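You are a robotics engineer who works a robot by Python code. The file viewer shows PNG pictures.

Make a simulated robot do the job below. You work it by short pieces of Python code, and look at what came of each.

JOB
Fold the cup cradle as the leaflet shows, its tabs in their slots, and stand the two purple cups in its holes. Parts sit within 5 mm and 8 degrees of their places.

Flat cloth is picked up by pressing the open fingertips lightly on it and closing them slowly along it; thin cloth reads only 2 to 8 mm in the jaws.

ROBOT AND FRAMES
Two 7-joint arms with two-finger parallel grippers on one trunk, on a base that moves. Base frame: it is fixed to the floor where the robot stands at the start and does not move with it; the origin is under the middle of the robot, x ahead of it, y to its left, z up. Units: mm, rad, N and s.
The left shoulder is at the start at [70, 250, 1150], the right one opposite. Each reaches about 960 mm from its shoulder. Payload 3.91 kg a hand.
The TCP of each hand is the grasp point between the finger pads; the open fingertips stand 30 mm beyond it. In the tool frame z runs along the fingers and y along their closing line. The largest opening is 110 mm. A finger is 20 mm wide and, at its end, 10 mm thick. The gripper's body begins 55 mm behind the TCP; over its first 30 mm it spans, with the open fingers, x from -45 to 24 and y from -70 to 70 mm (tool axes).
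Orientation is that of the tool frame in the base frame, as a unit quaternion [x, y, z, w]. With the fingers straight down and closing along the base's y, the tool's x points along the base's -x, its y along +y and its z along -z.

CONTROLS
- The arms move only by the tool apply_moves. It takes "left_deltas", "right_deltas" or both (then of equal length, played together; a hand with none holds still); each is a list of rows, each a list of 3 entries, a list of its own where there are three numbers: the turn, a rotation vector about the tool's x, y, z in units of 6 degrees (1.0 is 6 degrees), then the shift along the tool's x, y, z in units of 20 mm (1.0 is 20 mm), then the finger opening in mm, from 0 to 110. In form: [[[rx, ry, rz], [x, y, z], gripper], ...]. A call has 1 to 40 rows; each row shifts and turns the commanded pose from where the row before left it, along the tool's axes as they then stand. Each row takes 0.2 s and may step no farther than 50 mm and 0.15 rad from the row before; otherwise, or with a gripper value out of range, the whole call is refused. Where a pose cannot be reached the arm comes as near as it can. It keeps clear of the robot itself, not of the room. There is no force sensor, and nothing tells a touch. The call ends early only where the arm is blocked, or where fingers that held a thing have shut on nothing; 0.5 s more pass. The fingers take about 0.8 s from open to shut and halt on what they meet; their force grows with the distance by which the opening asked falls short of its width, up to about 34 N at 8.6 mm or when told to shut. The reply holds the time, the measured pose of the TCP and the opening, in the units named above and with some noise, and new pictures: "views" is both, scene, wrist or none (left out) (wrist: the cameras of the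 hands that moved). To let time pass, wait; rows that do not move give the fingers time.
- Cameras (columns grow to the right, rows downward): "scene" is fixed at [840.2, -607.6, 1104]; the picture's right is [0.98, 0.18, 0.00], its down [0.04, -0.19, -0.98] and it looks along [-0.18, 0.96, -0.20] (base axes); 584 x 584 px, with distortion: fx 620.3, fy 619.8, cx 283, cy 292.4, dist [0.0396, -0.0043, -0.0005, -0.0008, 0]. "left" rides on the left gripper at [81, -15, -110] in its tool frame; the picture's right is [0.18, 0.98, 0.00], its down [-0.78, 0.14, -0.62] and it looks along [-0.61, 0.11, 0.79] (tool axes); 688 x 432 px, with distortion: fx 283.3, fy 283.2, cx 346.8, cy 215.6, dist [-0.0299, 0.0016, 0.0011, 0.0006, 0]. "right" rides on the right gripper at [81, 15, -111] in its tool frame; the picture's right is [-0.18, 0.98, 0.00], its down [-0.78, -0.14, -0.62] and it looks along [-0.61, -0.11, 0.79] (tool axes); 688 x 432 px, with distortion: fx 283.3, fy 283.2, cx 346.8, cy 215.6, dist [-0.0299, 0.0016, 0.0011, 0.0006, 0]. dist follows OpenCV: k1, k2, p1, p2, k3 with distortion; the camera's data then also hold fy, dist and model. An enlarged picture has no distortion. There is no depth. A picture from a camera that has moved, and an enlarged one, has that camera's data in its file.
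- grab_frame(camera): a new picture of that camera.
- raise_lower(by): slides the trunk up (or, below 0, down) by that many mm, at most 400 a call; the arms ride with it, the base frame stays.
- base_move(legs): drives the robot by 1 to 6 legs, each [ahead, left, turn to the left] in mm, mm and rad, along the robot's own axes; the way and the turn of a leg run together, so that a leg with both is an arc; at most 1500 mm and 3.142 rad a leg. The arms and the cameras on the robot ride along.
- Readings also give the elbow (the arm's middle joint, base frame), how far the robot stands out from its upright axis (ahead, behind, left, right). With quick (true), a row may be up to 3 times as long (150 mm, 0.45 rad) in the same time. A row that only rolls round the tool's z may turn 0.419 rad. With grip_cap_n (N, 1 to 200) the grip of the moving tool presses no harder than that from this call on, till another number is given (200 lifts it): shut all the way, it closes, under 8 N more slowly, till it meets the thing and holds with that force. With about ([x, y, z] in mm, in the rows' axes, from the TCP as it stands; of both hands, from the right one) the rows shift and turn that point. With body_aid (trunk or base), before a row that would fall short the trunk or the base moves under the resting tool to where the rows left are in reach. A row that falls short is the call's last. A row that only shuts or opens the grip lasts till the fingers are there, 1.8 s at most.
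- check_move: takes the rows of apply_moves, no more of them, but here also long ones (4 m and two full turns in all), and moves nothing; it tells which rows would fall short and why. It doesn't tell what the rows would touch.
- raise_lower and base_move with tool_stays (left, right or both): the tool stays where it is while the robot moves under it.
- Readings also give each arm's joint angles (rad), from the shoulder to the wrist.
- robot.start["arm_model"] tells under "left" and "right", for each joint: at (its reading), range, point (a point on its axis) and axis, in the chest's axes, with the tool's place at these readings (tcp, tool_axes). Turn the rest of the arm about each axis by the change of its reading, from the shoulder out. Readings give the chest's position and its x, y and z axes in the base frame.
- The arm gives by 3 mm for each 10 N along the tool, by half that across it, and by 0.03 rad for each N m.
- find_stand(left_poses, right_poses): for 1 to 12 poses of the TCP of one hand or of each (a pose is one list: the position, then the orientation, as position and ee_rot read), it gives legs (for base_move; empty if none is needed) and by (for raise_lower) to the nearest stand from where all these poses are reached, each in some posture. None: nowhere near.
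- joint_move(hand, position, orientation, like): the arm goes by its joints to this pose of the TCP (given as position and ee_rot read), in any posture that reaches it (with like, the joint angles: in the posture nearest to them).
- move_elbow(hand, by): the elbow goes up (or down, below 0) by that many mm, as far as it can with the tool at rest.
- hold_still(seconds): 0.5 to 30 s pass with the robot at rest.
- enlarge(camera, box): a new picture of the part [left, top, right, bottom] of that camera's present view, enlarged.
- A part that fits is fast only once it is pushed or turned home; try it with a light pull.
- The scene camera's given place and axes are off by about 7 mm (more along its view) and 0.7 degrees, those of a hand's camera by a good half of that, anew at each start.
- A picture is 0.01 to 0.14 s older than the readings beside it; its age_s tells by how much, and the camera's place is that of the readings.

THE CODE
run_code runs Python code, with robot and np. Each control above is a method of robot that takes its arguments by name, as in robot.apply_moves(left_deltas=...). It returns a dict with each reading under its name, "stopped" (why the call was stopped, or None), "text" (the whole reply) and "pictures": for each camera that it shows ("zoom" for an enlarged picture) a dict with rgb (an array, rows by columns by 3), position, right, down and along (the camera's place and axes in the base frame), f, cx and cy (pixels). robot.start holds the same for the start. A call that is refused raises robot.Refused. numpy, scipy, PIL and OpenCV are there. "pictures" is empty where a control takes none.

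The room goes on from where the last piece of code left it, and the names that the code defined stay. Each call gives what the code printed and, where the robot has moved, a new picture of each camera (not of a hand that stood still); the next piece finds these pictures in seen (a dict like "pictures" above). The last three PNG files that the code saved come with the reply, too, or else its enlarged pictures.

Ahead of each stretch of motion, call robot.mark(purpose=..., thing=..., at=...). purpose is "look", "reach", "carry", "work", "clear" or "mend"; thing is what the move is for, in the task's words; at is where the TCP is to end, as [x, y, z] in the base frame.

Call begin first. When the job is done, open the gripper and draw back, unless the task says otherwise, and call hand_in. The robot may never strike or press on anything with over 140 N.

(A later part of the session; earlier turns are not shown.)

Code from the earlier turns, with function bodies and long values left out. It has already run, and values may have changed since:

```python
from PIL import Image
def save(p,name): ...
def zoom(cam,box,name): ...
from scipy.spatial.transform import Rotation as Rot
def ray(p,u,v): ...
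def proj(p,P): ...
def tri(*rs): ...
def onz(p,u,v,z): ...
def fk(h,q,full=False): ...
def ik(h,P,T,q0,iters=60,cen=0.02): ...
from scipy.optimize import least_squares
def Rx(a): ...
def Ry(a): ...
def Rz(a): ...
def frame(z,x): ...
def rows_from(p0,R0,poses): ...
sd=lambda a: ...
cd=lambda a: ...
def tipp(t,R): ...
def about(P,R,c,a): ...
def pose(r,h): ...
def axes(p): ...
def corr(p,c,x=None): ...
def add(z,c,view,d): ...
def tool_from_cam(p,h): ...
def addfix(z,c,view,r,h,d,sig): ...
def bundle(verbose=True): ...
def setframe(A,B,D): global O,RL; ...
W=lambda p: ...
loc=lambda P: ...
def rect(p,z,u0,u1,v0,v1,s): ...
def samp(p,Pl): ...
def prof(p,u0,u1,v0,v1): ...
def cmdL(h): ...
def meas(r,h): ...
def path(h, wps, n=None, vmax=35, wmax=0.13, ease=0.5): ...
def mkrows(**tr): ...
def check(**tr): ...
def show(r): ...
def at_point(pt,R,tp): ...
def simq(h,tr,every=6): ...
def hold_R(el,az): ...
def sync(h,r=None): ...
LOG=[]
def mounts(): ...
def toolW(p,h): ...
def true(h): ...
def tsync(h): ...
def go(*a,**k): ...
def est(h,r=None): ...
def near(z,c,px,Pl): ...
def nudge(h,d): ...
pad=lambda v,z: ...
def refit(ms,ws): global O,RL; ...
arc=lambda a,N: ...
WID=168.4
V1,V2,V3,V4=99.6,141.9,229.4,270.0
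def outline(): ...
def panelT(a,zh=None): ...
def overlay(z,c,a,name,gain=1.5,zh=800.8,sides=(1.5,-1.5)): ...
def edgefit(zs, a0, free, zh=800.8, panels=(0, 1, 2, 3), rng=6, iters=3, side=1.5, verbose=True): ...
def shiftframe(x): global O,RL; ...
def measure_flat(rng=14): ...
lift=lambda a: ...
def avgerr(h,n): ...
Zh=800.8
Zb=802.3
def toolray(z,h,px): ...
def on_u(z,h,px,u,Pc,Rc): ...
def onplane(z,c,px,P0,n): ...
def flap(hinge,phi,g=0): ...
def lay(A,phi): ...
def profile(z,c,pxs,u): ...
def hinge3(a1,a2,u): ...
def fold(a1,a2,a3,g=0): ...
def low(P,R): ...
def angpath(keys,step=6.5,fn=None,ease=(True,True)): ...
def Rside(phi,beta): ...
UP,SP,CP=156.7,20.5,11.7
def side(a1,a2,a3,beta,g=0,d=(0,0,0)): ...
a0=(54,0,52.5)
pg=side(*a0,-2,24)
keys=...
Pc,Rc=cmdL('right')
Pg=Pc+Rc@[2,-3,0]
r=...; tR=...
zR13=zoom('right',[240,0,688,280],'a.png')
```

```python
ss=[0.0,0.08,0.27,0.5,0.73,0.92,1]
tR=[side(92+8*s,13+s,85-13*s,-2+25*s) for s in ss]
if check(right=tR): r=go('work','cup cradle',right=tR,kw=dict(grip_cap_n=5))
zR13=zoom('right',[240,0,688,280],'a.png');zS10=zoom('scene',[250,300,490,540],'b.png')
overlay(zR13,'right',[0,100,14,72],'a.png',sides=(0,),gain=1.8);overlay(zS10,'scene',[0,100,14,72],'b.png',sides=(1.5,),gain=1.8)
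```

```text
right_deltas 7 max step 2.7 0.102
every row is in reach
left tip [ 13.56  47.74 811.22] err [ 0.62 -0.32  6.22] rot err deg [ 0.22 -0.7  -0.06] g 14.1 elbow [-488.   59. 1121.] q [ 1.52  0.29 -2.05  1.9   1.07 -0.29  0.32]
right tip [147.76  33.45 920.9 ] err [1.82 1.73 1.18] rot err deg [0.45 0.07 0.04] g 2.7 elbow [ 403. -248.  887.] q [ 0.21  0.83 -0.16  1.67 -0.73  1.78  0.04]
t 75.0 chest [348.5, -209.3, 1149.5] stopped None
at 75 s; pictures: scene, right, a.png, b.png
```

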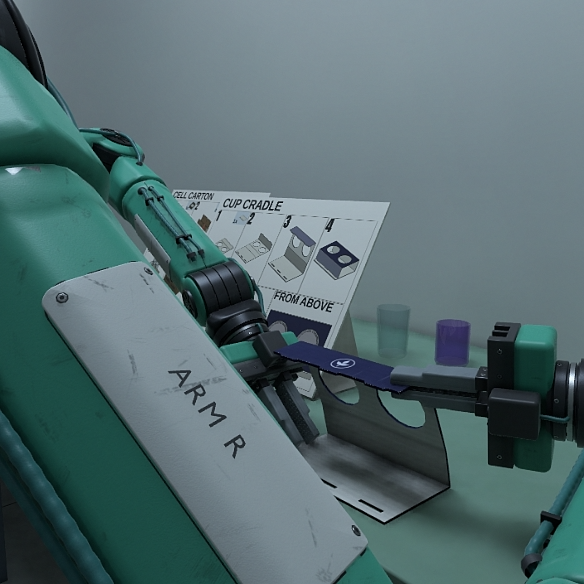

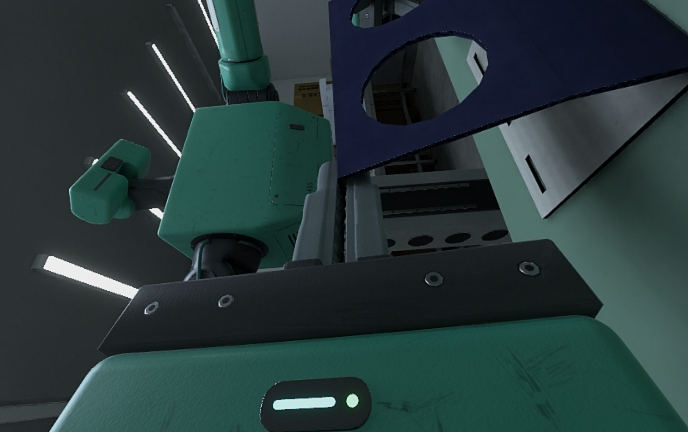

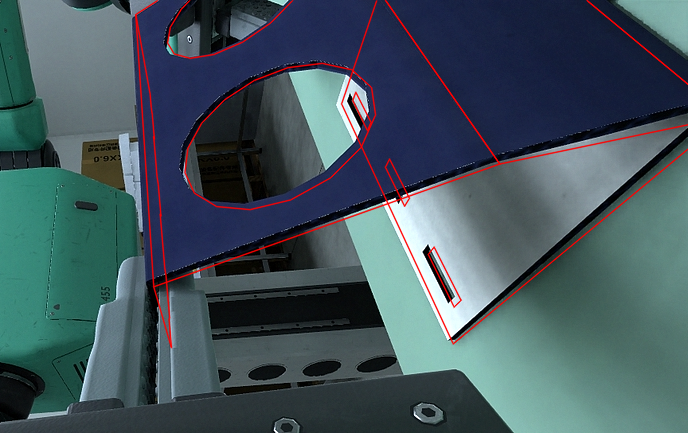

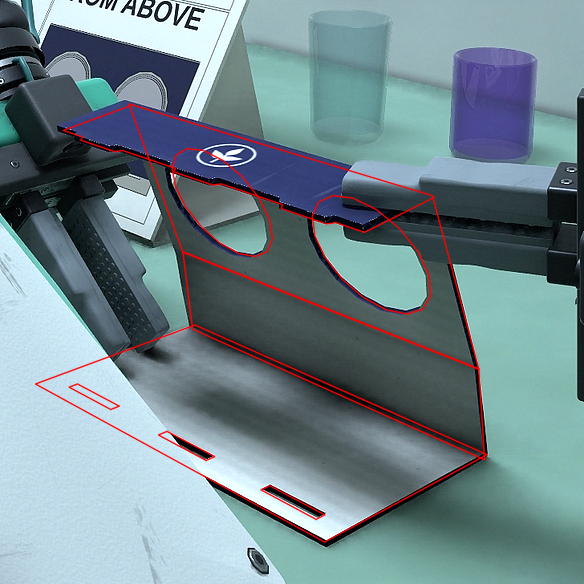

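```python
Pc,Rc=cmdL('right')
hm=on_u(zR13,'right',(152,284),WID-1,Pc,Rc);print(hm,hinge3(100,14,WID-1),avgerr('right',1))
SP=20.5-(hm-hinge3(100,14,WID-1))@np.array([0,cd(186),sd(186)]);print('SP',SP)
nudge('right',[0,1.0,0.7])
A=angpath([(100,14,72),(114,16,69),(125,19,68),(122,31,71),(110,52,80),(97,71,90),(90.7,83.5,95.8)],step=6)
tR=[side(*a,23) for a in A]
print([low(*t[:2])[0] for t in tR])
if check(right=tR): r=go('work','cup cradle',right=tR,kw=dict(grip_cap_n=25))
def bright(z,n,g=2.0): Image.fromarray(np.clip(np.asarray(z['rgb'],float)*g,0,255).astype(np.uint8)).save(n)
zL14=zoom('left',[235,120,395,240],'a.png');zS10=zoom('scene',[250,360,470,540],'b.png');bright(zL14,'a.png',2.5);bright(zS10,'b.png')
```

```text
[167.4   57.25 921.36] [167.4   56.67 922.39] [1.74 0.95 0.39]
SP 20.96980758748392
[55, 51, 44, 36, 27, 23, 20, 18, 18, 19, 21, 23, 26, 25, 23, 21, 19, 18]
right_deltas 18 max step 15.2 0.112
every row is in reach
left tip [ 10.31  49.72 811.03] err [-2.57  1.42  6.09] rot err deg [ 0.3  -0.55  0.5 ] g 14.9 elbow [-486.   60. 1119.] q [ 1.52  0.29 -2.05  1.9   1.07 -0.29  0.33]
right tip [149.19   9.14 825.8 ] err [ 3.33 -2.31 -0.76] rot err deg [0.33 0.35 1.34] g 3.9 elbow [ 373. -352.  845.] q [-0.15  0.69  0.18  1.92 -1.24  1.6  -1.34]
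t 79.1 chest [348.6, -209.5, 1149.0] stopped None
at 79 s; pictures: scene, right, left, a.png, b.png
```

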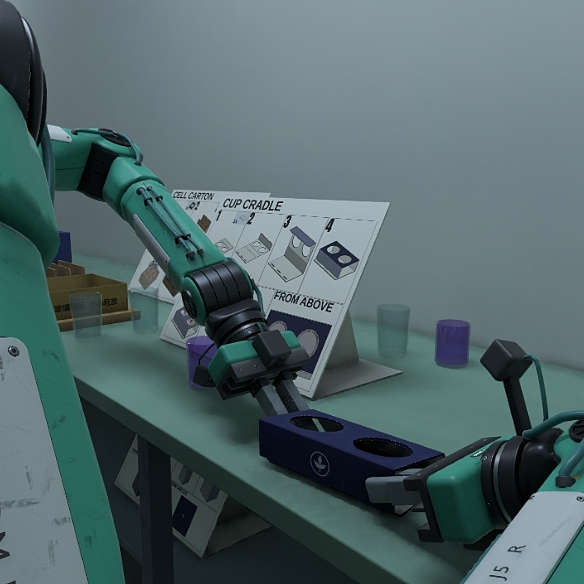

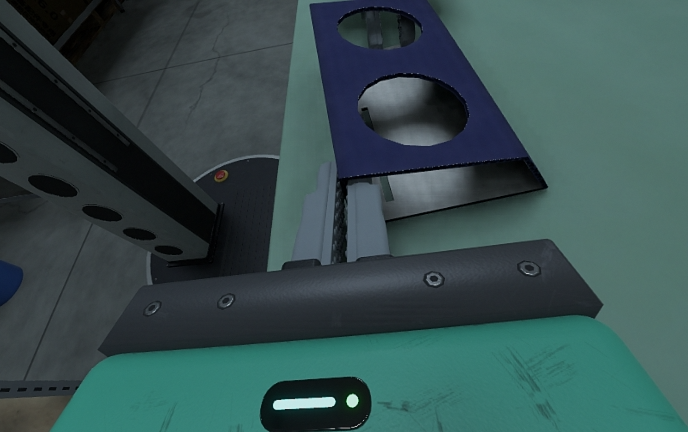

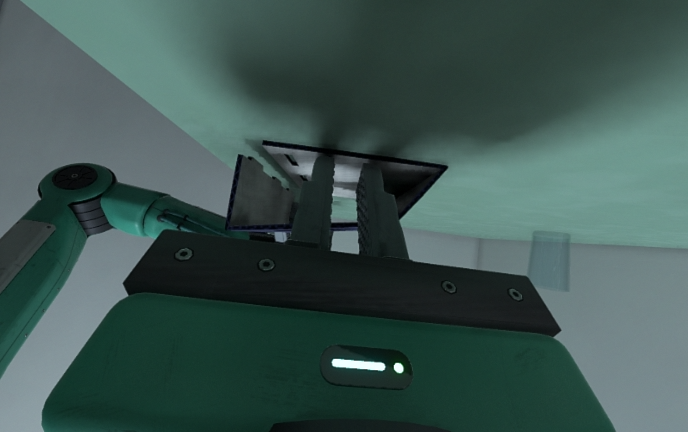

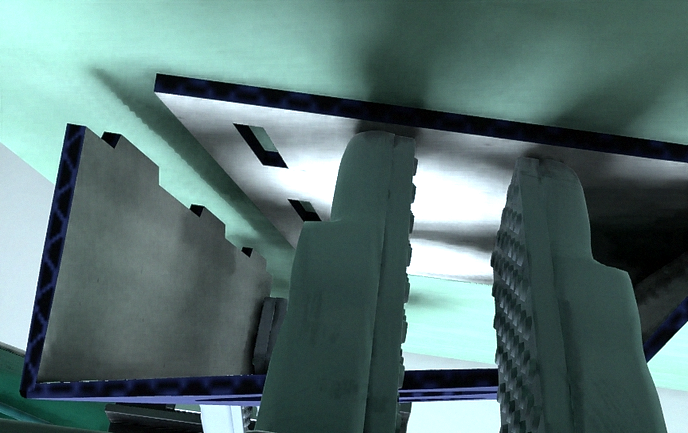

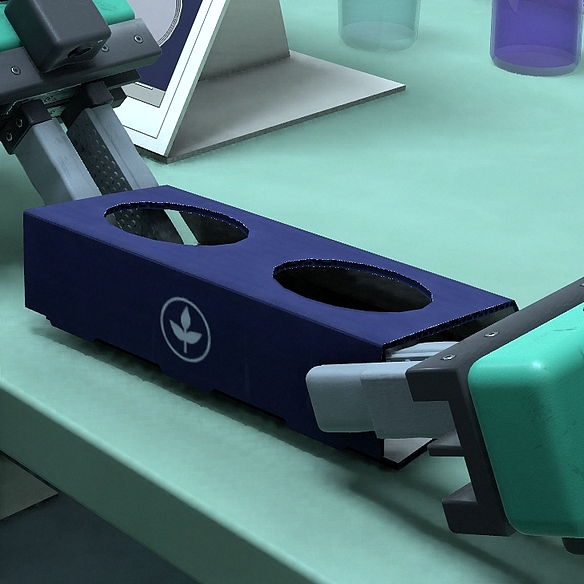

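```python
zR13=zoom('right',[280,0,600,250],'a.png');zL15=zoom('left',[210,110,480,260],'b.png');bright(zR13,'a.png');bright(zL15,'b.png',2.5)
print('B scene',loc(onz(corr(zS10,'scene'),398,463,802.3)))
for q in((387,220),(546,186)):print('right',loc(onz(corr(seen['right'],'right'),*q,801)))
for q in((263,143),(446,167)):print('left',loc(onz(corr(seen['left'],'left'),*q,800.8)))
print('top FL',loc(tri(ray(corr(zS10,'scene'),23,210),ray(corr(seen['right'],'right'),309,4),ray(corr(zL14,'left'),21,398))[0]))
print('top FR',loc(tri(ray(corr(zS10,'scene'),383,348),ray(corr(seen['right'],'right'),337,177))[0]))
print('top BR',loc(tri(ray(corr(zS10,'scene'),513,299),ray(corr(seen['right'],'right'),529,156))[0]))
```

```text
B scene [169.39  21.91 802.3 ]
right [165.77  28.82 801.  ]
right [154.92 121.09 801.  ]
left [  2.63   2.19 800.8 ]
left [ -9.6  100.03 800.8 ]
top FL [  2.39  -9.63 849.83]
top FR [170.1    8.96 850.4 ]
top BR [159.73  97.17 836.23]
at 79 s; pictures: a.png, b.png
```

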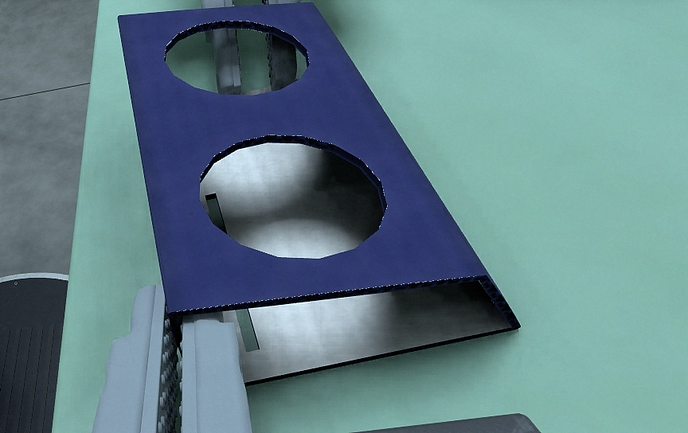

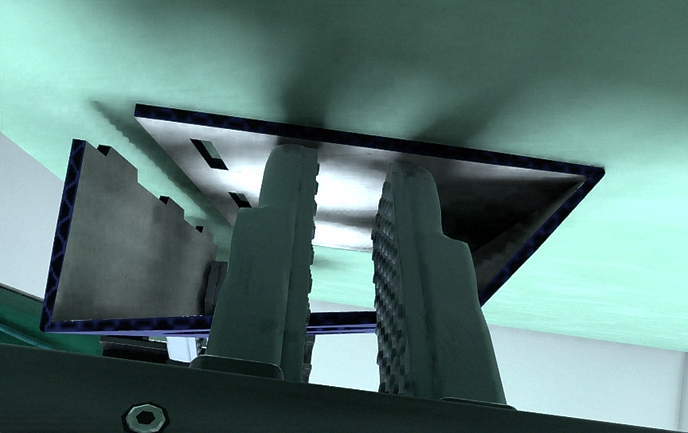

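```python
shiftframe([2.3,2.6,6.6])
def wallpose(v,h,yaw=0,phi=270,g=0,u=0):
    # v: tab tips across, h: tab tips above the base's top face
    R=Rz(yaw)@Rside(phi,23);c=np.array([UP-0.7+u,v,Zb+h])-(43.6-SP)*np.array([0,cd(phi),sd(phi)])
    return (c-(30-CP)*R[:,2],R,g)
Pc,Rc=cmdL('right');print(Pc+18.3*Rc[:,2],wallpose(12,5)[0]+18.3*wallpose(12,5)[1][:,2])
tR=path('right',[wallpose(13.5,5,-3)],n=8)
Pl,Rl=cmdL('left');tL=[(Pl+[-1*s,0,-3*s],Rl,14) for s in(.6,1)]
if check(left=tL,right=tR): r=go('mend','cup cradle',left=tL,right=tR,kw=dict(grip_cap_n=200))
def look():
    global zR13,zL15,zS10
    zR13=zoom('right',[280,0,600,250],'a.png');zL15=zoom('left',[230,115,470,255],'b.png');zS10=zoom('scene',[250,360,470,540],'c.png');bright(zR13,'a.png');bright(zL15,'b.png',2.5);bright(zS10,'c.png')
look()
```

```text
[154.46  -8.38 830.97] [156.    12.   829.93]
left_deltas 8 max step 1.9 0.0
right_deltas 8 max step 3.7 0.01
every row is in reach
left tip [ 12.04  47.65 811.31] err [-2.86  3.35  9.21] rot err deg [ 0.38 -0.97  0.69] g 15.0 elbow [-487.  110. 1116.] q [ 1.51  0.3  -2.04  1.9   1.06 -0.29  0.33]
right tip [150.92   9.71 824.15] err [ 5.71 -3.27 -1.21] rot err deg [ 0.12 -0.01  2.32] g 3.8 elbow [ 330. -357.  846.] q [-0.04  0.71  0.1   1.83 -1.24  1.66 -1.37]
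t 81.0 chest [348.3, -210.0, 1149.1] stopped None
at 81 s; pictures: scene, right, a.png, b.png, c.png
```

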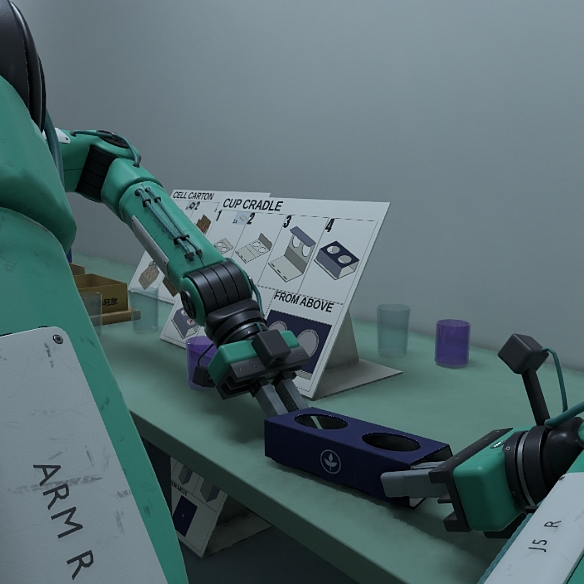

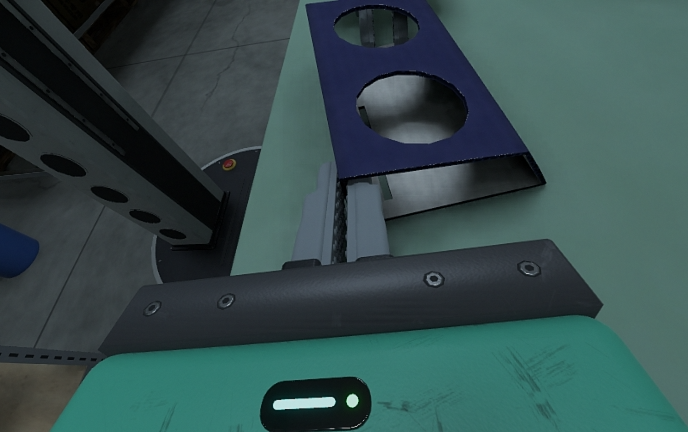

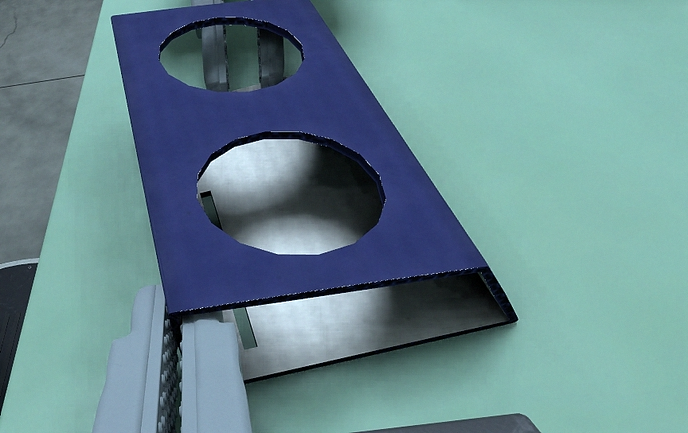

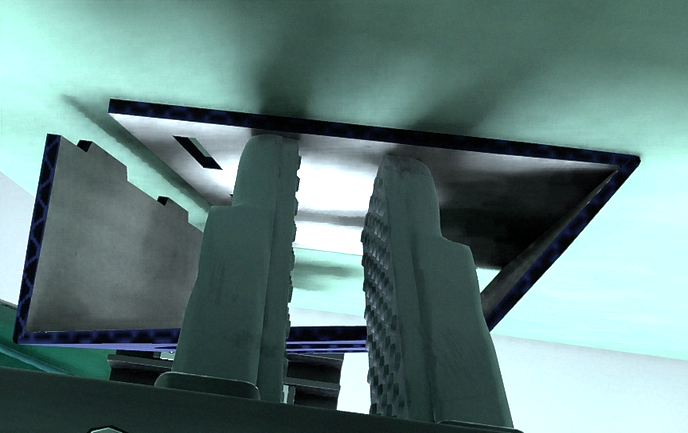

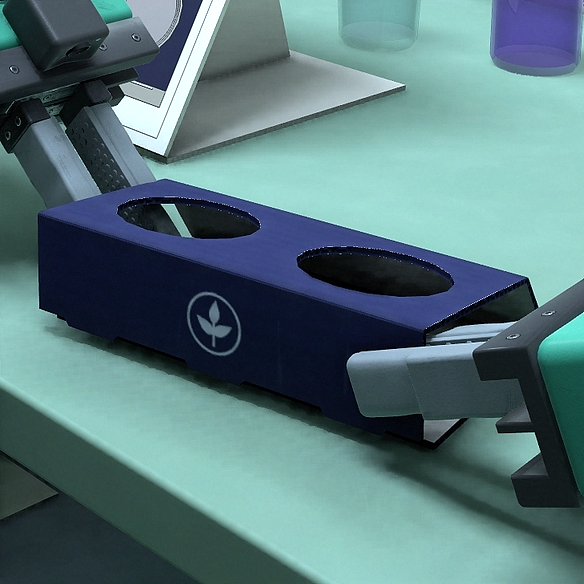

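```python
def T3(*obs): 
    P,e=tri(*[ray(corr(z,c),*px) for z,c,px in obs]);return loc(P),np.round(e,1)
FL=T3((zS10,'scene',(37,212)),(zR13,'right',(111,15)),(zL15,'left',(17,343)));FR=T3((zS10,'scene',(423,331)),(zR13,'right',(168,314)))
BR=T3((zS10,'scene',(528,276)),(zR13,'right',(488,265)))
print(FL,FR,BR,np.degrees(np.arctan2(*(FR[0]-FL[0])[1::-1])))
BL=FL[0]+BR[0]-FR[0];print('BL',BL,proj(corr(zS10,'scene'),W(BL)))
a=loc(onz(corr(zL15,'left'),109,106,800.6));b=loc(onz(corr(zL15,'left'),630,163,800.6));print(a,b,np.linalg.norm(a-b),np.degrees(np.arctan2(*(b-a)[1::-1]))-90)
print('B',loc(onz(corr(zS10,'scene'),433,443,802.3)))
P,R=est('left')
for s in np.linspace(0.4,1,7):
    e=FL[0]+(BL-FL[0])*s-[0,0,3];print(e,R.T@(e-P))
z=zoom('scene',[255,375,335,455],'a.png');bright(z,'a.png',2.2)
z=zoom('right',[320,0,470,70],'b.png');bright(z,'b.png',2.2)
z=zoom('left',[340,170,450,250],'c.png');bright(z,'c.png',3)
```

```text
(array([  1.51,  -6.75, 848.12]), array([0.2, 0.4, 0.4])) (array([170.35,   9.1 , 848.14]), array([0., 0.])) (array([162.41,  96.99, 836.52]), array([0.2, 0.2])) 5.364888412348365
BL [ -6.44  81.13 836.49] [[163.98 176.14]]
[  5.01   2.22 800.6 ] [ -3.3  101.69 800.6 ] 99.81118499689711 4.77857107409497
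B [169.99  19.44 802.3 ]
[ -1.67  28.4  840.47] [-15.09 -20.52   1.65]
[ -2.46  37.19 839.3 ] [-13.04 -11.87   1.18]
[ -3.26  45.98 838.14] [-10.99  -3.23   0.72]
[ -4.05  54.77 836.98] [-8.94  5.42  0.25]
[ -4.85  63.56 835.82] [-6.89 14.07 -0.21]
[ -5.64  72.35 834.65] [-4.84 22.72 -0.68]
[ -6.44  81.13 833.49] [-2.78 31.37 -1.14]
at 81 s; pictures: a.png, b.png, c.png
```

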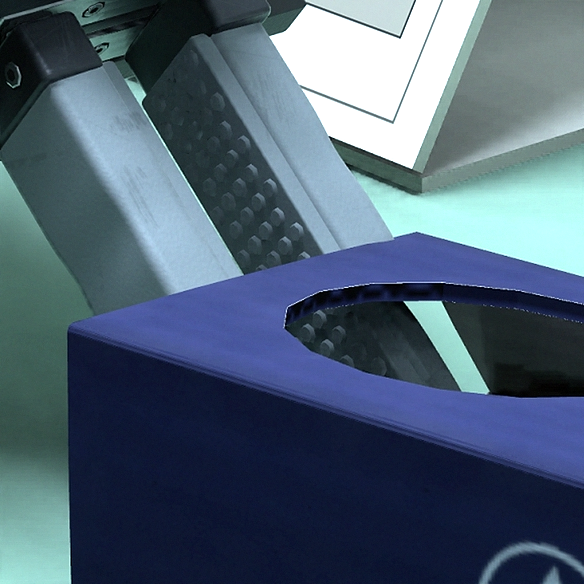

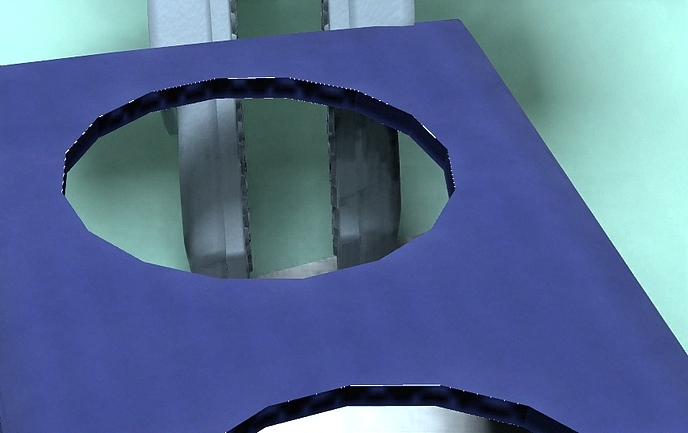

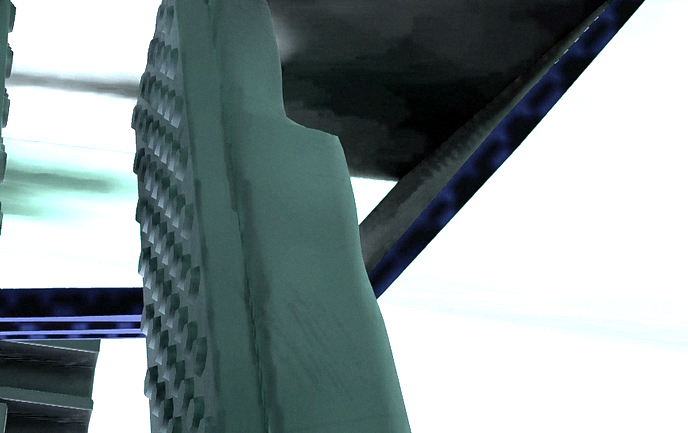

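```python
Pl,Rl=cmdL('left');e=Pl+Rl@[10,0,30]
def lean(d):
    R=Rl@Ry(d);return (e-R@np.array([10,0,30.]),R,14)
sg=1 if lean(7)[1][2,2]>Rl[2,2] else -1
tL=[lean(sg*d) for d in(1.5,4,6,7)]
print(np.degrees(np.arcsin(-tL[-1][1][2,2])),'cam',tL[-1][0]+tL[-1][1]@[81,-15,-110]+[0,0,9])
if check(left=tL): r=go('mend','cup cradle',left=tL)
look()
```

```text
34.99999999999997 cam [-148.21   47.64  825.44]
left_deltas 4 max step 1.4 0.044
every row is in reach
left tip [ 12.67  46.57 810.43] err [-1.21  2.3   7.57] rot err deg [ 0.33 -0.9   0.36] g 14.7 elbow [-509.  104. 1085.] q [ 1.42  0.36 -2.    1.9   0.98 -0.2   0.3 ]
right tip [150.62  10.12 824.99] err [ 5.36 -2.9  -0.26] rot err deg [ 0.1  -0.22  2.21] g 4.2 elbow [ 333. -358.  846.] q [-0.04  0.71  0.1   1.83 -1.24  1.66 -1.37]
t 82.0 chest [348.1, -210.0, 1149.4] stopped None
at 82 s; pictures: scene, left, a.png, b.png, c.png
```

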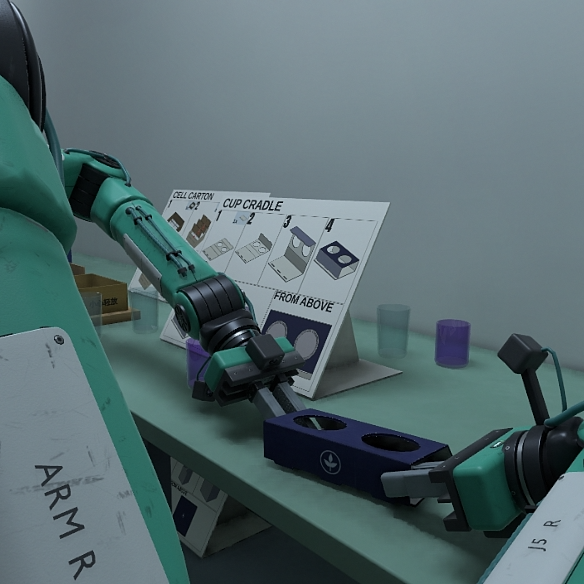

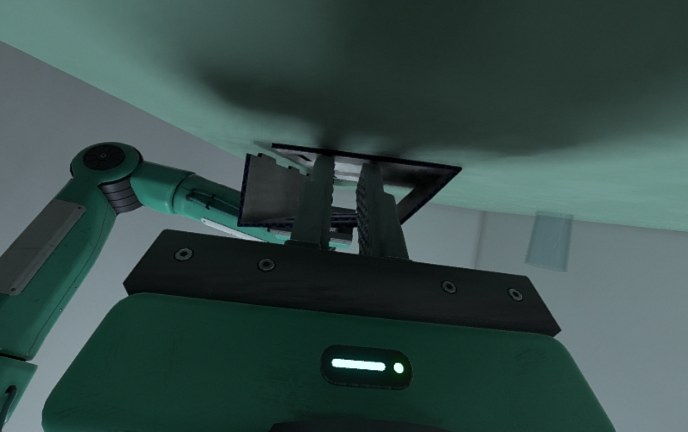

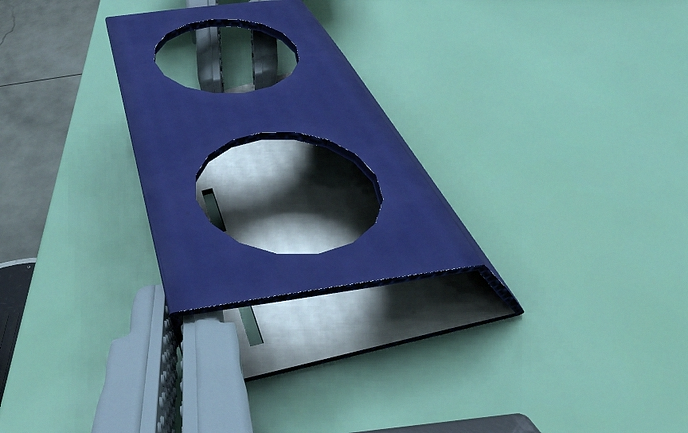

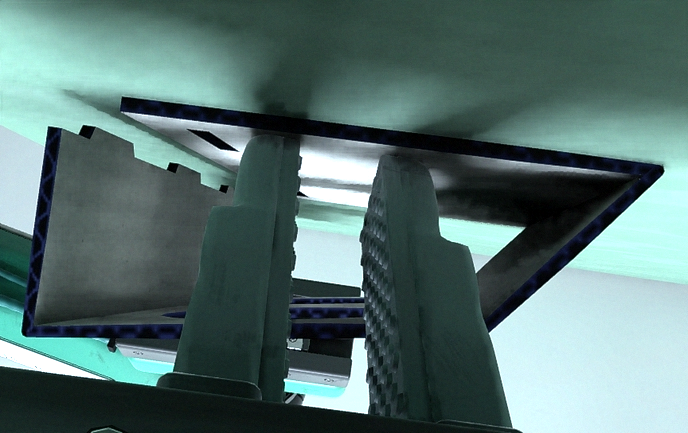

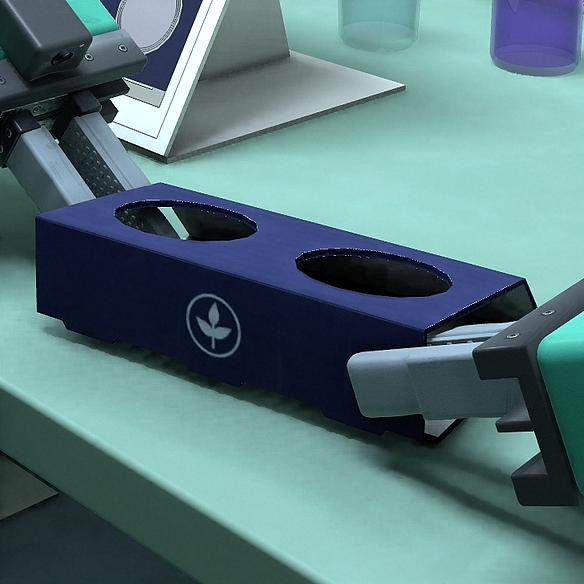

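```python
zS12=zoom('scene',[245,375,345,475],'a.png');bright(zS12,'a.png',2.4)
zS13=zoom('scene',[360,425,470,535],'b.png');bright(zS13,'b.png',2.4)
zR14=zoom('right',[300,130,560,260],'c.png');bright(zR14,'c.png',2.4)
for l in LOG[-12:]:
    P,R=l[1];P2_,R2_=toolW(l[2],l[0])
    t=[10,0,30] if l[0]=='left' else [0,0,30]
    print(l[0],loc(P+R@t),loc(P2_+R2_@t))
```

```text
left [  9.11  44.82 803.18] [ 10.02  44.58 803.72]
right [162.73 151.42 924.21] [161.89 153.44 924.87]
left [  8.96  44.49 803.18] [  9.87  44.31 803.7 ]
right [149.07  35.75 923.86] [149.26  36.93 924.71]
left [  9.04  44.55 803.18] [  9.82  44.34 803.71]
right [147.69  12.46 919.32] [148.04  13.93 920.9 ]
left [  7.39  47.09 801.96] [  6.79  46.63 803.54]
right [147.32 -10.9  826.32] [146.67 -10.39 825.8 ]
left [  5.18  48.9  802.45] [  5.51  48.39 803.77]
right [151.24   7.76 825.68] [150.92   9.71 824.15]
left [  7.52  48.47 802.58] [  7.09  47.24 802.15]
right [151.23   8.86 824.79] [150.62  10.12 824.99]
at 82 s; pictures: a.png, b.png, c.png
```

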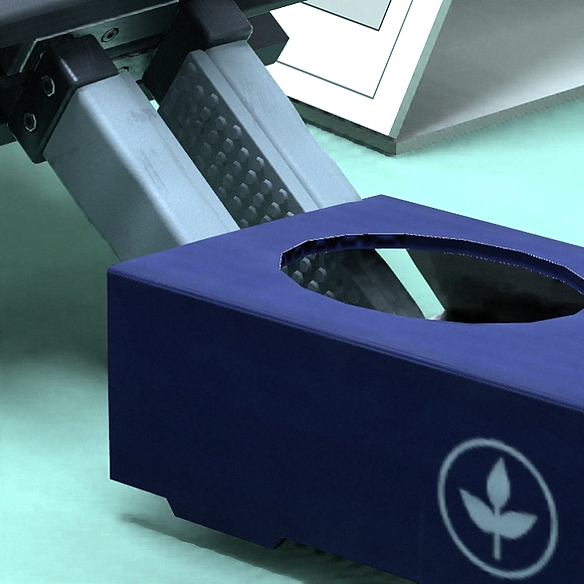

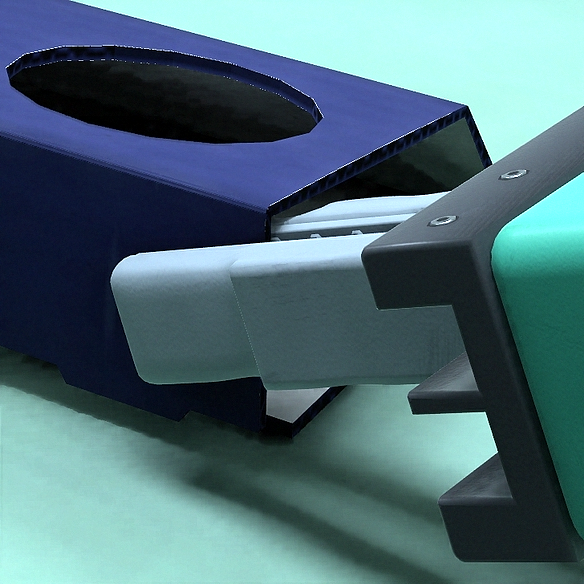

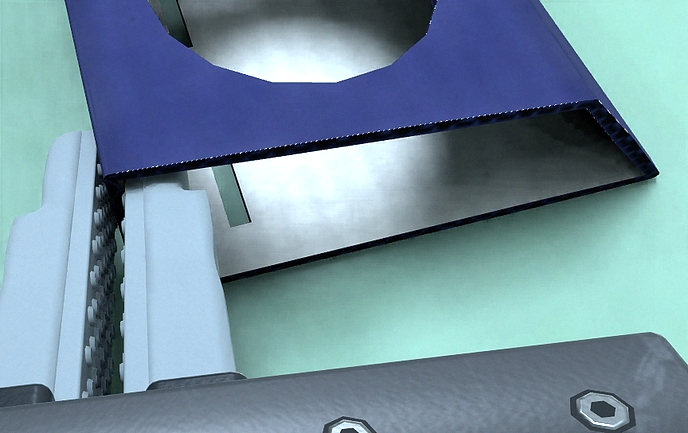

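```python
def mpt(x,k):
    T=panelT(np.r_[0,x[6:9]])
    if k[0]=='h': # outer corner of a crease
        i=k[1];v=(0,V1,V2,V3)[i];P=T[i][0]@[k[2],v,Zh]+T[i][1];n=-(T[i][0][:,2]+T[i-1][0][:,2]);P=P+n/np.linalg.norm(n)*1.8
    else: P=T[k[0]][0]@[k[1],k[2],Zh+k[3]]+T[k[0]][1]
    c=np.array([0,0,Zh]);return Rot.from_rotvec(np.radians(x[3:6])).as_matrix()@(P-c)+c+x[:3]
def boxfit(obs,x0,flat=False):
    def f(y):
        off={'scene':np.zeros(3),'left':y[9:12],'right':y[12:15]};res=[]
        for z,c,k,px in obs:
            P=W(mpt(y,k)+off[c]);p=corr(z,c);res+=list((proj(p,P)[0]-px)/z['f']*((P-p['position'])@p['along'])/0.35)
        return np.r_[res,y[9:]/1.2,(y[2:5]*50 if flat else y[2:3]/0.3)]
    s=least_squares(f,np.r_[x0,np.zeros(6)],loss='soft_l1');print('pos',s.x[:3],'rot',s.x[3:6],'folds',s.x[6:9],'offs',s.x[9:],'max res',np.abs(s.fun).max().round(1));return s.x
obs=[(zS12,'scene',('h',3,0),(107,268)),(zS12,'scene',('h',2,0),(381,195)),(zS12,'scene',(3,0,V4,-1.5),(110,479)),
(zS13,'scene',('h',3,WID),(267,206)),(zS13,'scene',('h',2,WID),(468,106)),(zS13,'scene',(3,WID,V4,-1.5),(260,431)),(zS13,'scene',(0,WID,0,-1.5),(292,438)),(zS13,'scene',(0,WID,0,1.5),(293,424)),
(zR14,'right',('h',3,WID),(104,177)),(zR14,'right',('h',2,WID),(598,99)),(zR14,'right',('h',1,WID),(659,174)),(zR14,'right',(0,156.2,9.4,1.5),(231,226)),(zR14,'right',(0,156.2,14.3,1.5),(251,222)),(zR13,'right',('h',3,0),(106,17)),
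(zL15,'left',(0,0,0,-1.5),(122,96)),(zL15,'left',(0,0,0,1.5),(121,111)),(zL15,'left',('h',1,0),(663,166)),(zL15,'left',(3,0,V4,-1.5),(48,126)),(zL15,'left',('h',3,0),(22,337))]
xb=boxfit(obs,[5,2,0,0,0,6,126,45,99])
P,R=true('left')
for v in np.linspace(V2,V3,9)[:6]: print('top edge in left tool',R.T@(mpt(xb,(2,0,v,1.5))+xb[9:12]-P))
for v in(30,40,55,65): print('base edge in left tool',R.T@(mpt(xb,(0,0,v,1.5))+xb[9:12]-P))
P,R=true('right')
for k in((2,WID,V3-2,1.5),(2,WID,V3-12,1.5),(0,WID,0,1.5),(0,150,0,1.5),(3,WID,V4,0),(3,WID,V3,0)): print(k,'in right tool',R.T@(mpt(xb,k)+xb[12:15]-P))
```

```text
pos [ 2.51  4.43 -0.07] rot [-0.35 -0.34  6.31] folds [129.01  42.11 100.36] offs [ 2.   -0.45 -1.58 -1.29  1.32  0.04] max res 2.3
top edge in left tool [-5.14 28.08  2.96]
top edge in left tool [-7.97 17.56  3.87]
top edge in left tool [-10.8    7.03   4.77]
top edge in left tool [-13.63  -3.5    5.68]
top edge in left tool [-16.46 -14.02   6.58]
top edge in left tool [-19.28 -24.55   7.48]
base edge in left tool [ 13.79 -14.    27.26]
base edge in left tool [15.12 -4.24 25.54]
base edge in left tool [17.12 10.4  22.96]
base edge in left tool [18.45 20.16 21.24]
(2, 168.4, 227.4, 1.5) in right tool [12.15  3.03  4.17]
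(2, 168.4, 217.4, 1.5) in right tool [11.13 12.82  5.92]
(0, 168.4, 0, 1.5) in right tool [-27.06  14.35  22.27]
(0, 150, 0, 1.5) in right tool [-19.96  12.08  39.09]
(3, 168.4, 270.0, 0) in right tool [-23.63   2.05  19.15]
(3, 168.4, 229.4, 0) in right tool [13.73  1.31  3.27]
at 82 s; pictures: none, as the robot has not moved
```

```python
shiftframe([2.7,4.4,6.3]);UP,SP=158.5,18.7
Pc,Rc=cmdL('right');print(Pc,side(129,42,100,23)[0],est('right')[0])
A=angpath([(129,42,99),(126,31,86),(119,24,77),(100,25,72),(75,42,72)],step=7.5)
tR=[side(*a,23) for a in A]
d0=Pc-side(129,42,99,23)[0];w0=Rot.from_matrix(Rc@side(129,42,99,23)[1].T).as_rotvec()
for i,s in enumerate((0.65,0.35,0.12)): tR[i]=(tR[i][0]+s*d0,Rot.from_rotvec(s*w0).as_matrix()@tR[i][1],0)
print([low(*t[:2])[0] for t in tR])
if check(right=tR): r=go('mend','cup cradle',right=tR)
zS10=zoom('scene',[240,290,490,540],'a.png');zL15=zoom('left',[230,115,530,275],'b.png')
overlay(zS10,'scene',[0,75,42,72],'a.png',sides=(1.5,),gain=1.8);overlay(zL15,'left',[0,75,42,72],'b.png',sides=(0,),gain=1.8)
```

```text
[170.   -10.5  837.08] [175.35 -13.24 835.81] [175.25 -14.63 836.71]
[17, 20, 23, 27, 27, 28, 30, 33, 38, 44, 50, 54, 55, 55, 55]
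right_deltas 15 max step 15.1 0.142
every row is in reach
left tip [ 15.69  38.5  812.4 ] err [0.2  0.39 9.44] rot err deg [-0.11 -1.09 -0.07] g 14.1 elbow [-492.  156. 1086.] q [ 1.43  0.35 -2.    1.9   0.99 -0.2   0.3 ]
right tip [148.53  48.21 918.42] err [0.71 0.56 2.45] rot err deg [0.28 0.1  0.41] g 1.7 elbow [ 349. -242.  933.] q [ 0.63  0.83 -0.64  1.4  -0.65  1.93 -0.15]
t 85.3 chest [349.1, -209.1, 1148.7] stopped None
at 85 s; pictures: scene, right, a.png, b.png
```

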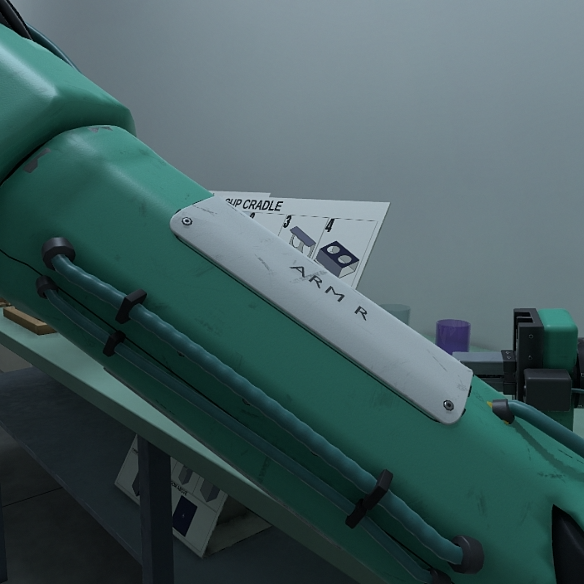

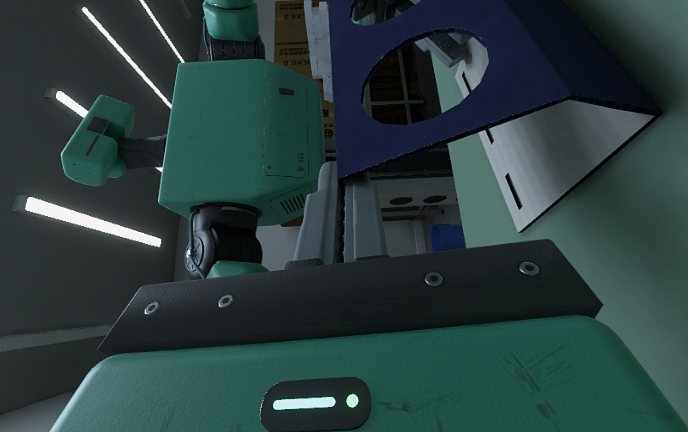

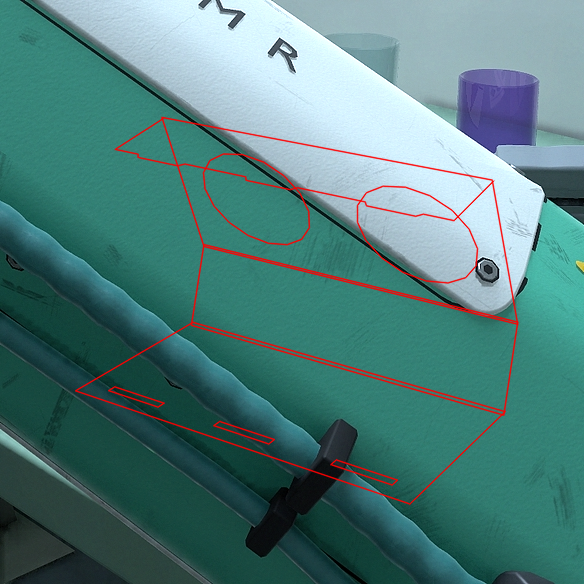

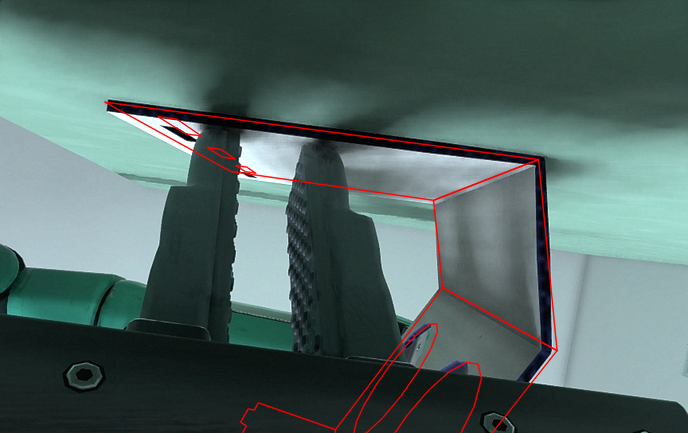

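```python
A=angpath([(75,42,72),(66,65,73),(63,88,75),(72,90,80)],step=7)
tR=[side(*a,23,d=(0,0,-0.7)) for a in A]
print([low(*t[:2])[0] for t in tR])
if check(right=tR): r=go('work','cup cradle',right=tR)
zS10=zoom('scene',[240,330,490,540],'a.png');zL15=zoom('left',[230,115,530,275],'b.png')
overlay(zS10,'scene',[0,72,90,80],'a.png',sides=(-1.5,),gain=1.8);overlay(zL15,'left',[0,72,90,80],'b.png',sides=(0,),gain=1.8)
```

```text
[53, 50, 46, 42, 37, 31, 26, 25, 24, 24, 24]
right_deltas 11 max step 11.5 0.135
every row is in reach
left tip [ 15.69  38.53 812.44] err [0.21 0.41 9.49] rot err deg [-0.12 -1.07 -0.06] g 14.1 elbow [-492.  156. 1086.] q [ 1.43  0.35 -2.    1.9   0.99 -0.19  0.3 ]
right tip [148.98  17.52 844.95] err [ 1.21 -0.77 -1.9 ] rot err deg [-0.14  0.03  0.45] g 2.1 elbow [ 362. -314.  932.] q [ 0.39  0.94 -0.48  1.61 -0.93  1.69 -1.08]
t 87.9 chest [347.1, -210.4, 1149.7] stopped None
at 88 s; pictures: scene, right, a.png, b.png
```

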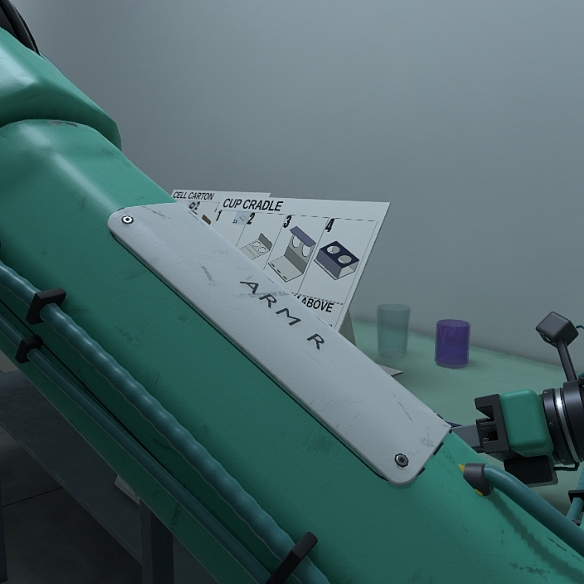

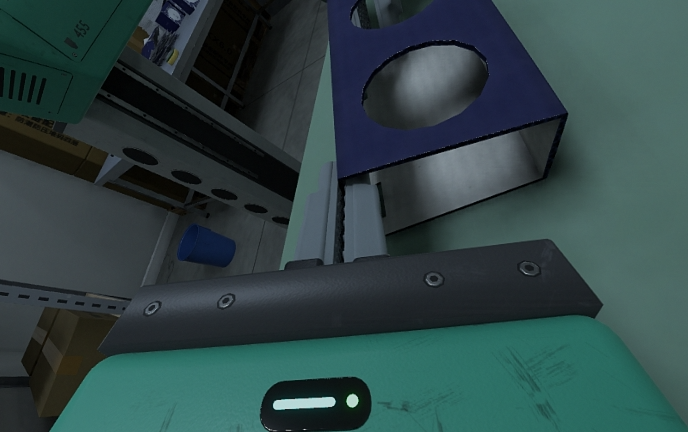

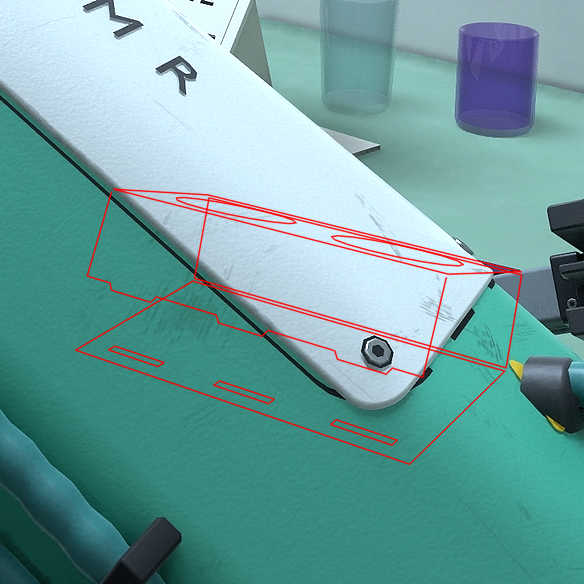

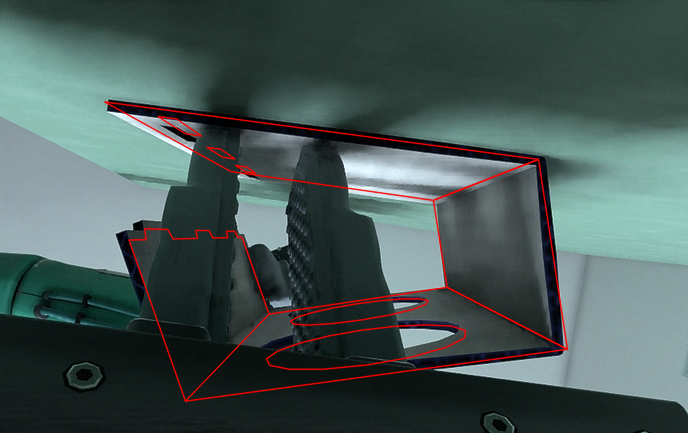

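```python
tR=path('right',[wallpose(13.3,4.5,0,u=0.7)],wmax=0.11)
if check(right=tR): r=go('work','cup cradle',right=tR)
def look():
    global zR13,zL15,zL16
    zR13=zoom('right',[280,0,620,250],'a.png');zL15=zoom('left',[250,120,490,260],'b.png');zL16=zoom('left',[255,130,345,190],'c.png');bright(zR13,'a.png');bright(zL15,'b.png',2.5);bright(zL16,'c.png',2.2)
look()
```

```text
right_deltas 6 max step 5.1 0.116
every row is in reach
left tip [ 15.69  38.5  812.46] err [0.2  0.39 9.51] rot err deg [-0.12 -1.07 -0.07] g 14.1 elbow [-494.  154. 1084.] q [ 1.43  0.35 -2.01  1.9   0.99 -0.19  0.3 ]
right tip [148.1   13.19 824.68] err [ 0.39  0.17 -2.5 ] rot err deg [-0.05  0.11  0.57] g 2.1 elbow [ 362. -357.  925.] q [ 0.2   0.96 -0.33  1.71 -1.01  1.51 -1.54]
t 89.4 chest [347.2, -210.5, 1149.6] stopped None
at 89 s; pictures: scene, right, a.png, b.png, c.png
```

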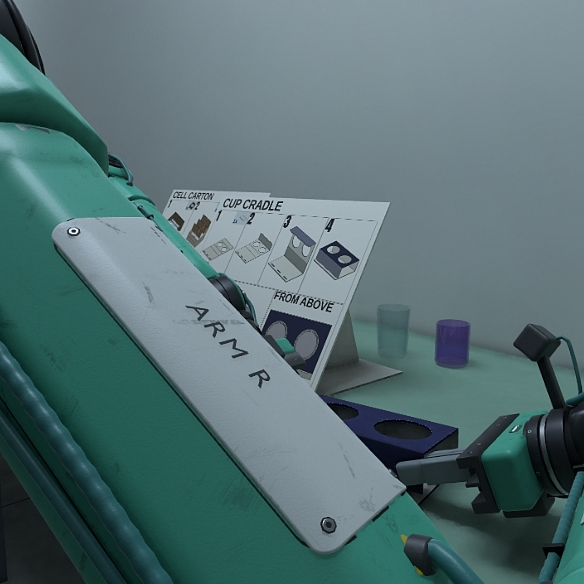

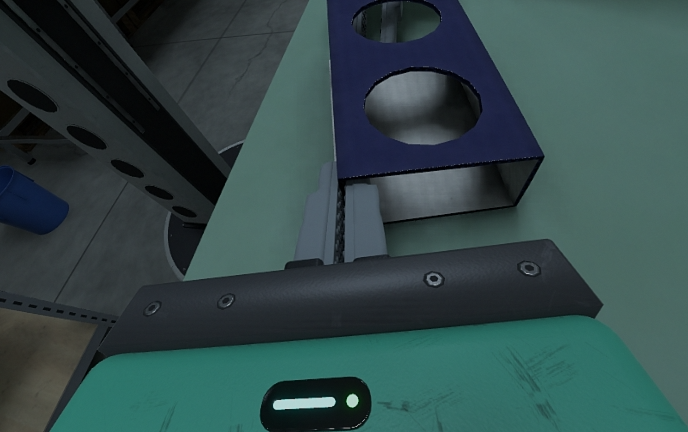

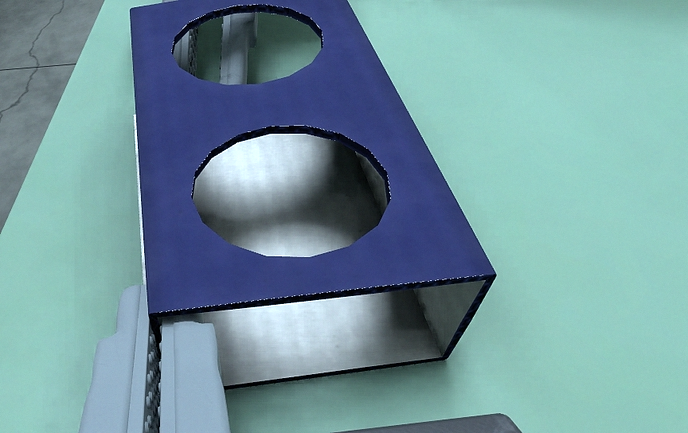

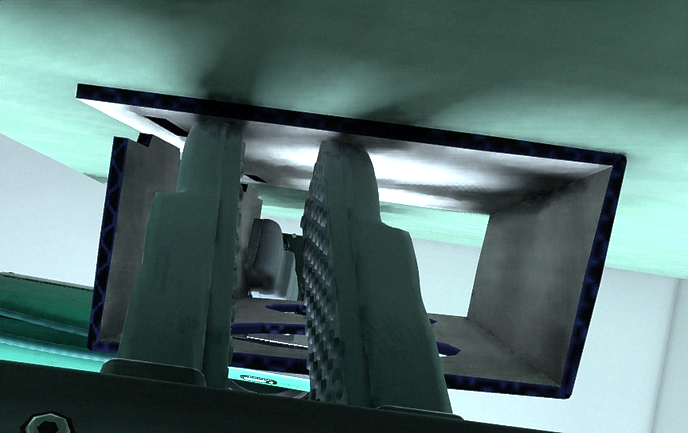

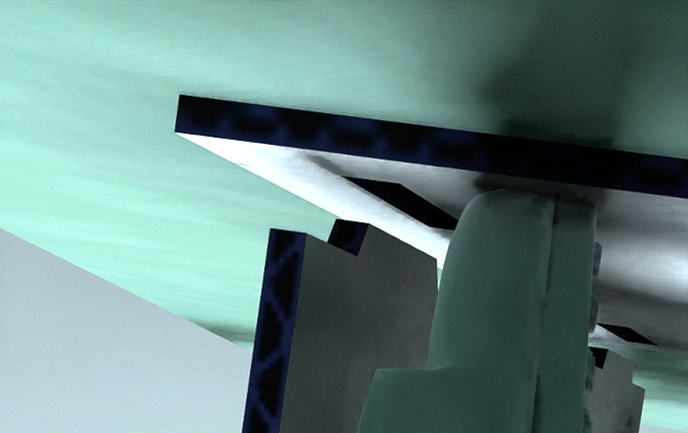

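```python
def U(z,px,u,c='left'): return onplane(z,c,px,np.array([u,0,0.]),np.array([1.,0,0]))
for n,px,u in(('corner',(175,132),0),('slot out',(343,177),12.2),('slot in',(400,184),12.2),('wall out',(270,228),0),('wall in',(306,233),0),('tab out',(336,219),15.2),('tab in',(369,223),15.2)): print(n,U(zL16,px,u))
P,a=profile(zL15,'left',[(77,91),(619,161),(566,391),(95,344),(121,138)],0)
```

```text
corner [  0.     0.91 803.  ]
slot out [ 12.2   10.35 803.08]
slot in [ 12.2   15.07 803.02]
wall out [  0.     9.18 809.09]
wall in [  0.    11.97 809.08]
tab out [ 15.2    9.3  806.15]
tab in [ 15.2   12.09 806.11]
[[  0.     0.93 801.68]
 [  0.    99.97 801.3 ]
 [  0.    97.87 842.64]
 [  0.    11.02 848.47]
 [  0.    10.63 809.23]]
len [99.04 41.39 87.05 39.24] abs [ -0.22  92.91 176.16 269.43] folds [93.13 83.24 93.28]
at 89 s; pictures: none, as the robot has not moved
```

```python
tR=[wallpose(15.3,3.8,u=0.7),wallpose(15.35,2.5,u=0.7),wallpose(15.35,1.0,u=0.7),wallpose(15.35,-0.3,u=0.7)]
r=go('work','cup cradle',right=tR)
look()
```

```text
left tip [ 15.69  38.53 812.41] err [0.2  0.41 9.45] rot err deg [-0.11 -1.09 -0.06] g 14.1 elbow [-492.  154. 1084.] q [ 1.43  0.35 -2.    1.89  0.99 -0.19  0.3 ]
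right tip [148.48  14.33 820.98] err [ 0.75 -0.68 -1.36] rot err deg [-0.13  0.04  0.64] g 2.1 elbow [ 358. -353.  920.] q [ 0.2   0.95 -0.33  1.69 -1.01  1.52 -1.55]
t 90.5 chest [346.9, -210.5, 1149.6] stopped None
at 91 s; pictures: scene, right, a.png, b.png, c.png
```

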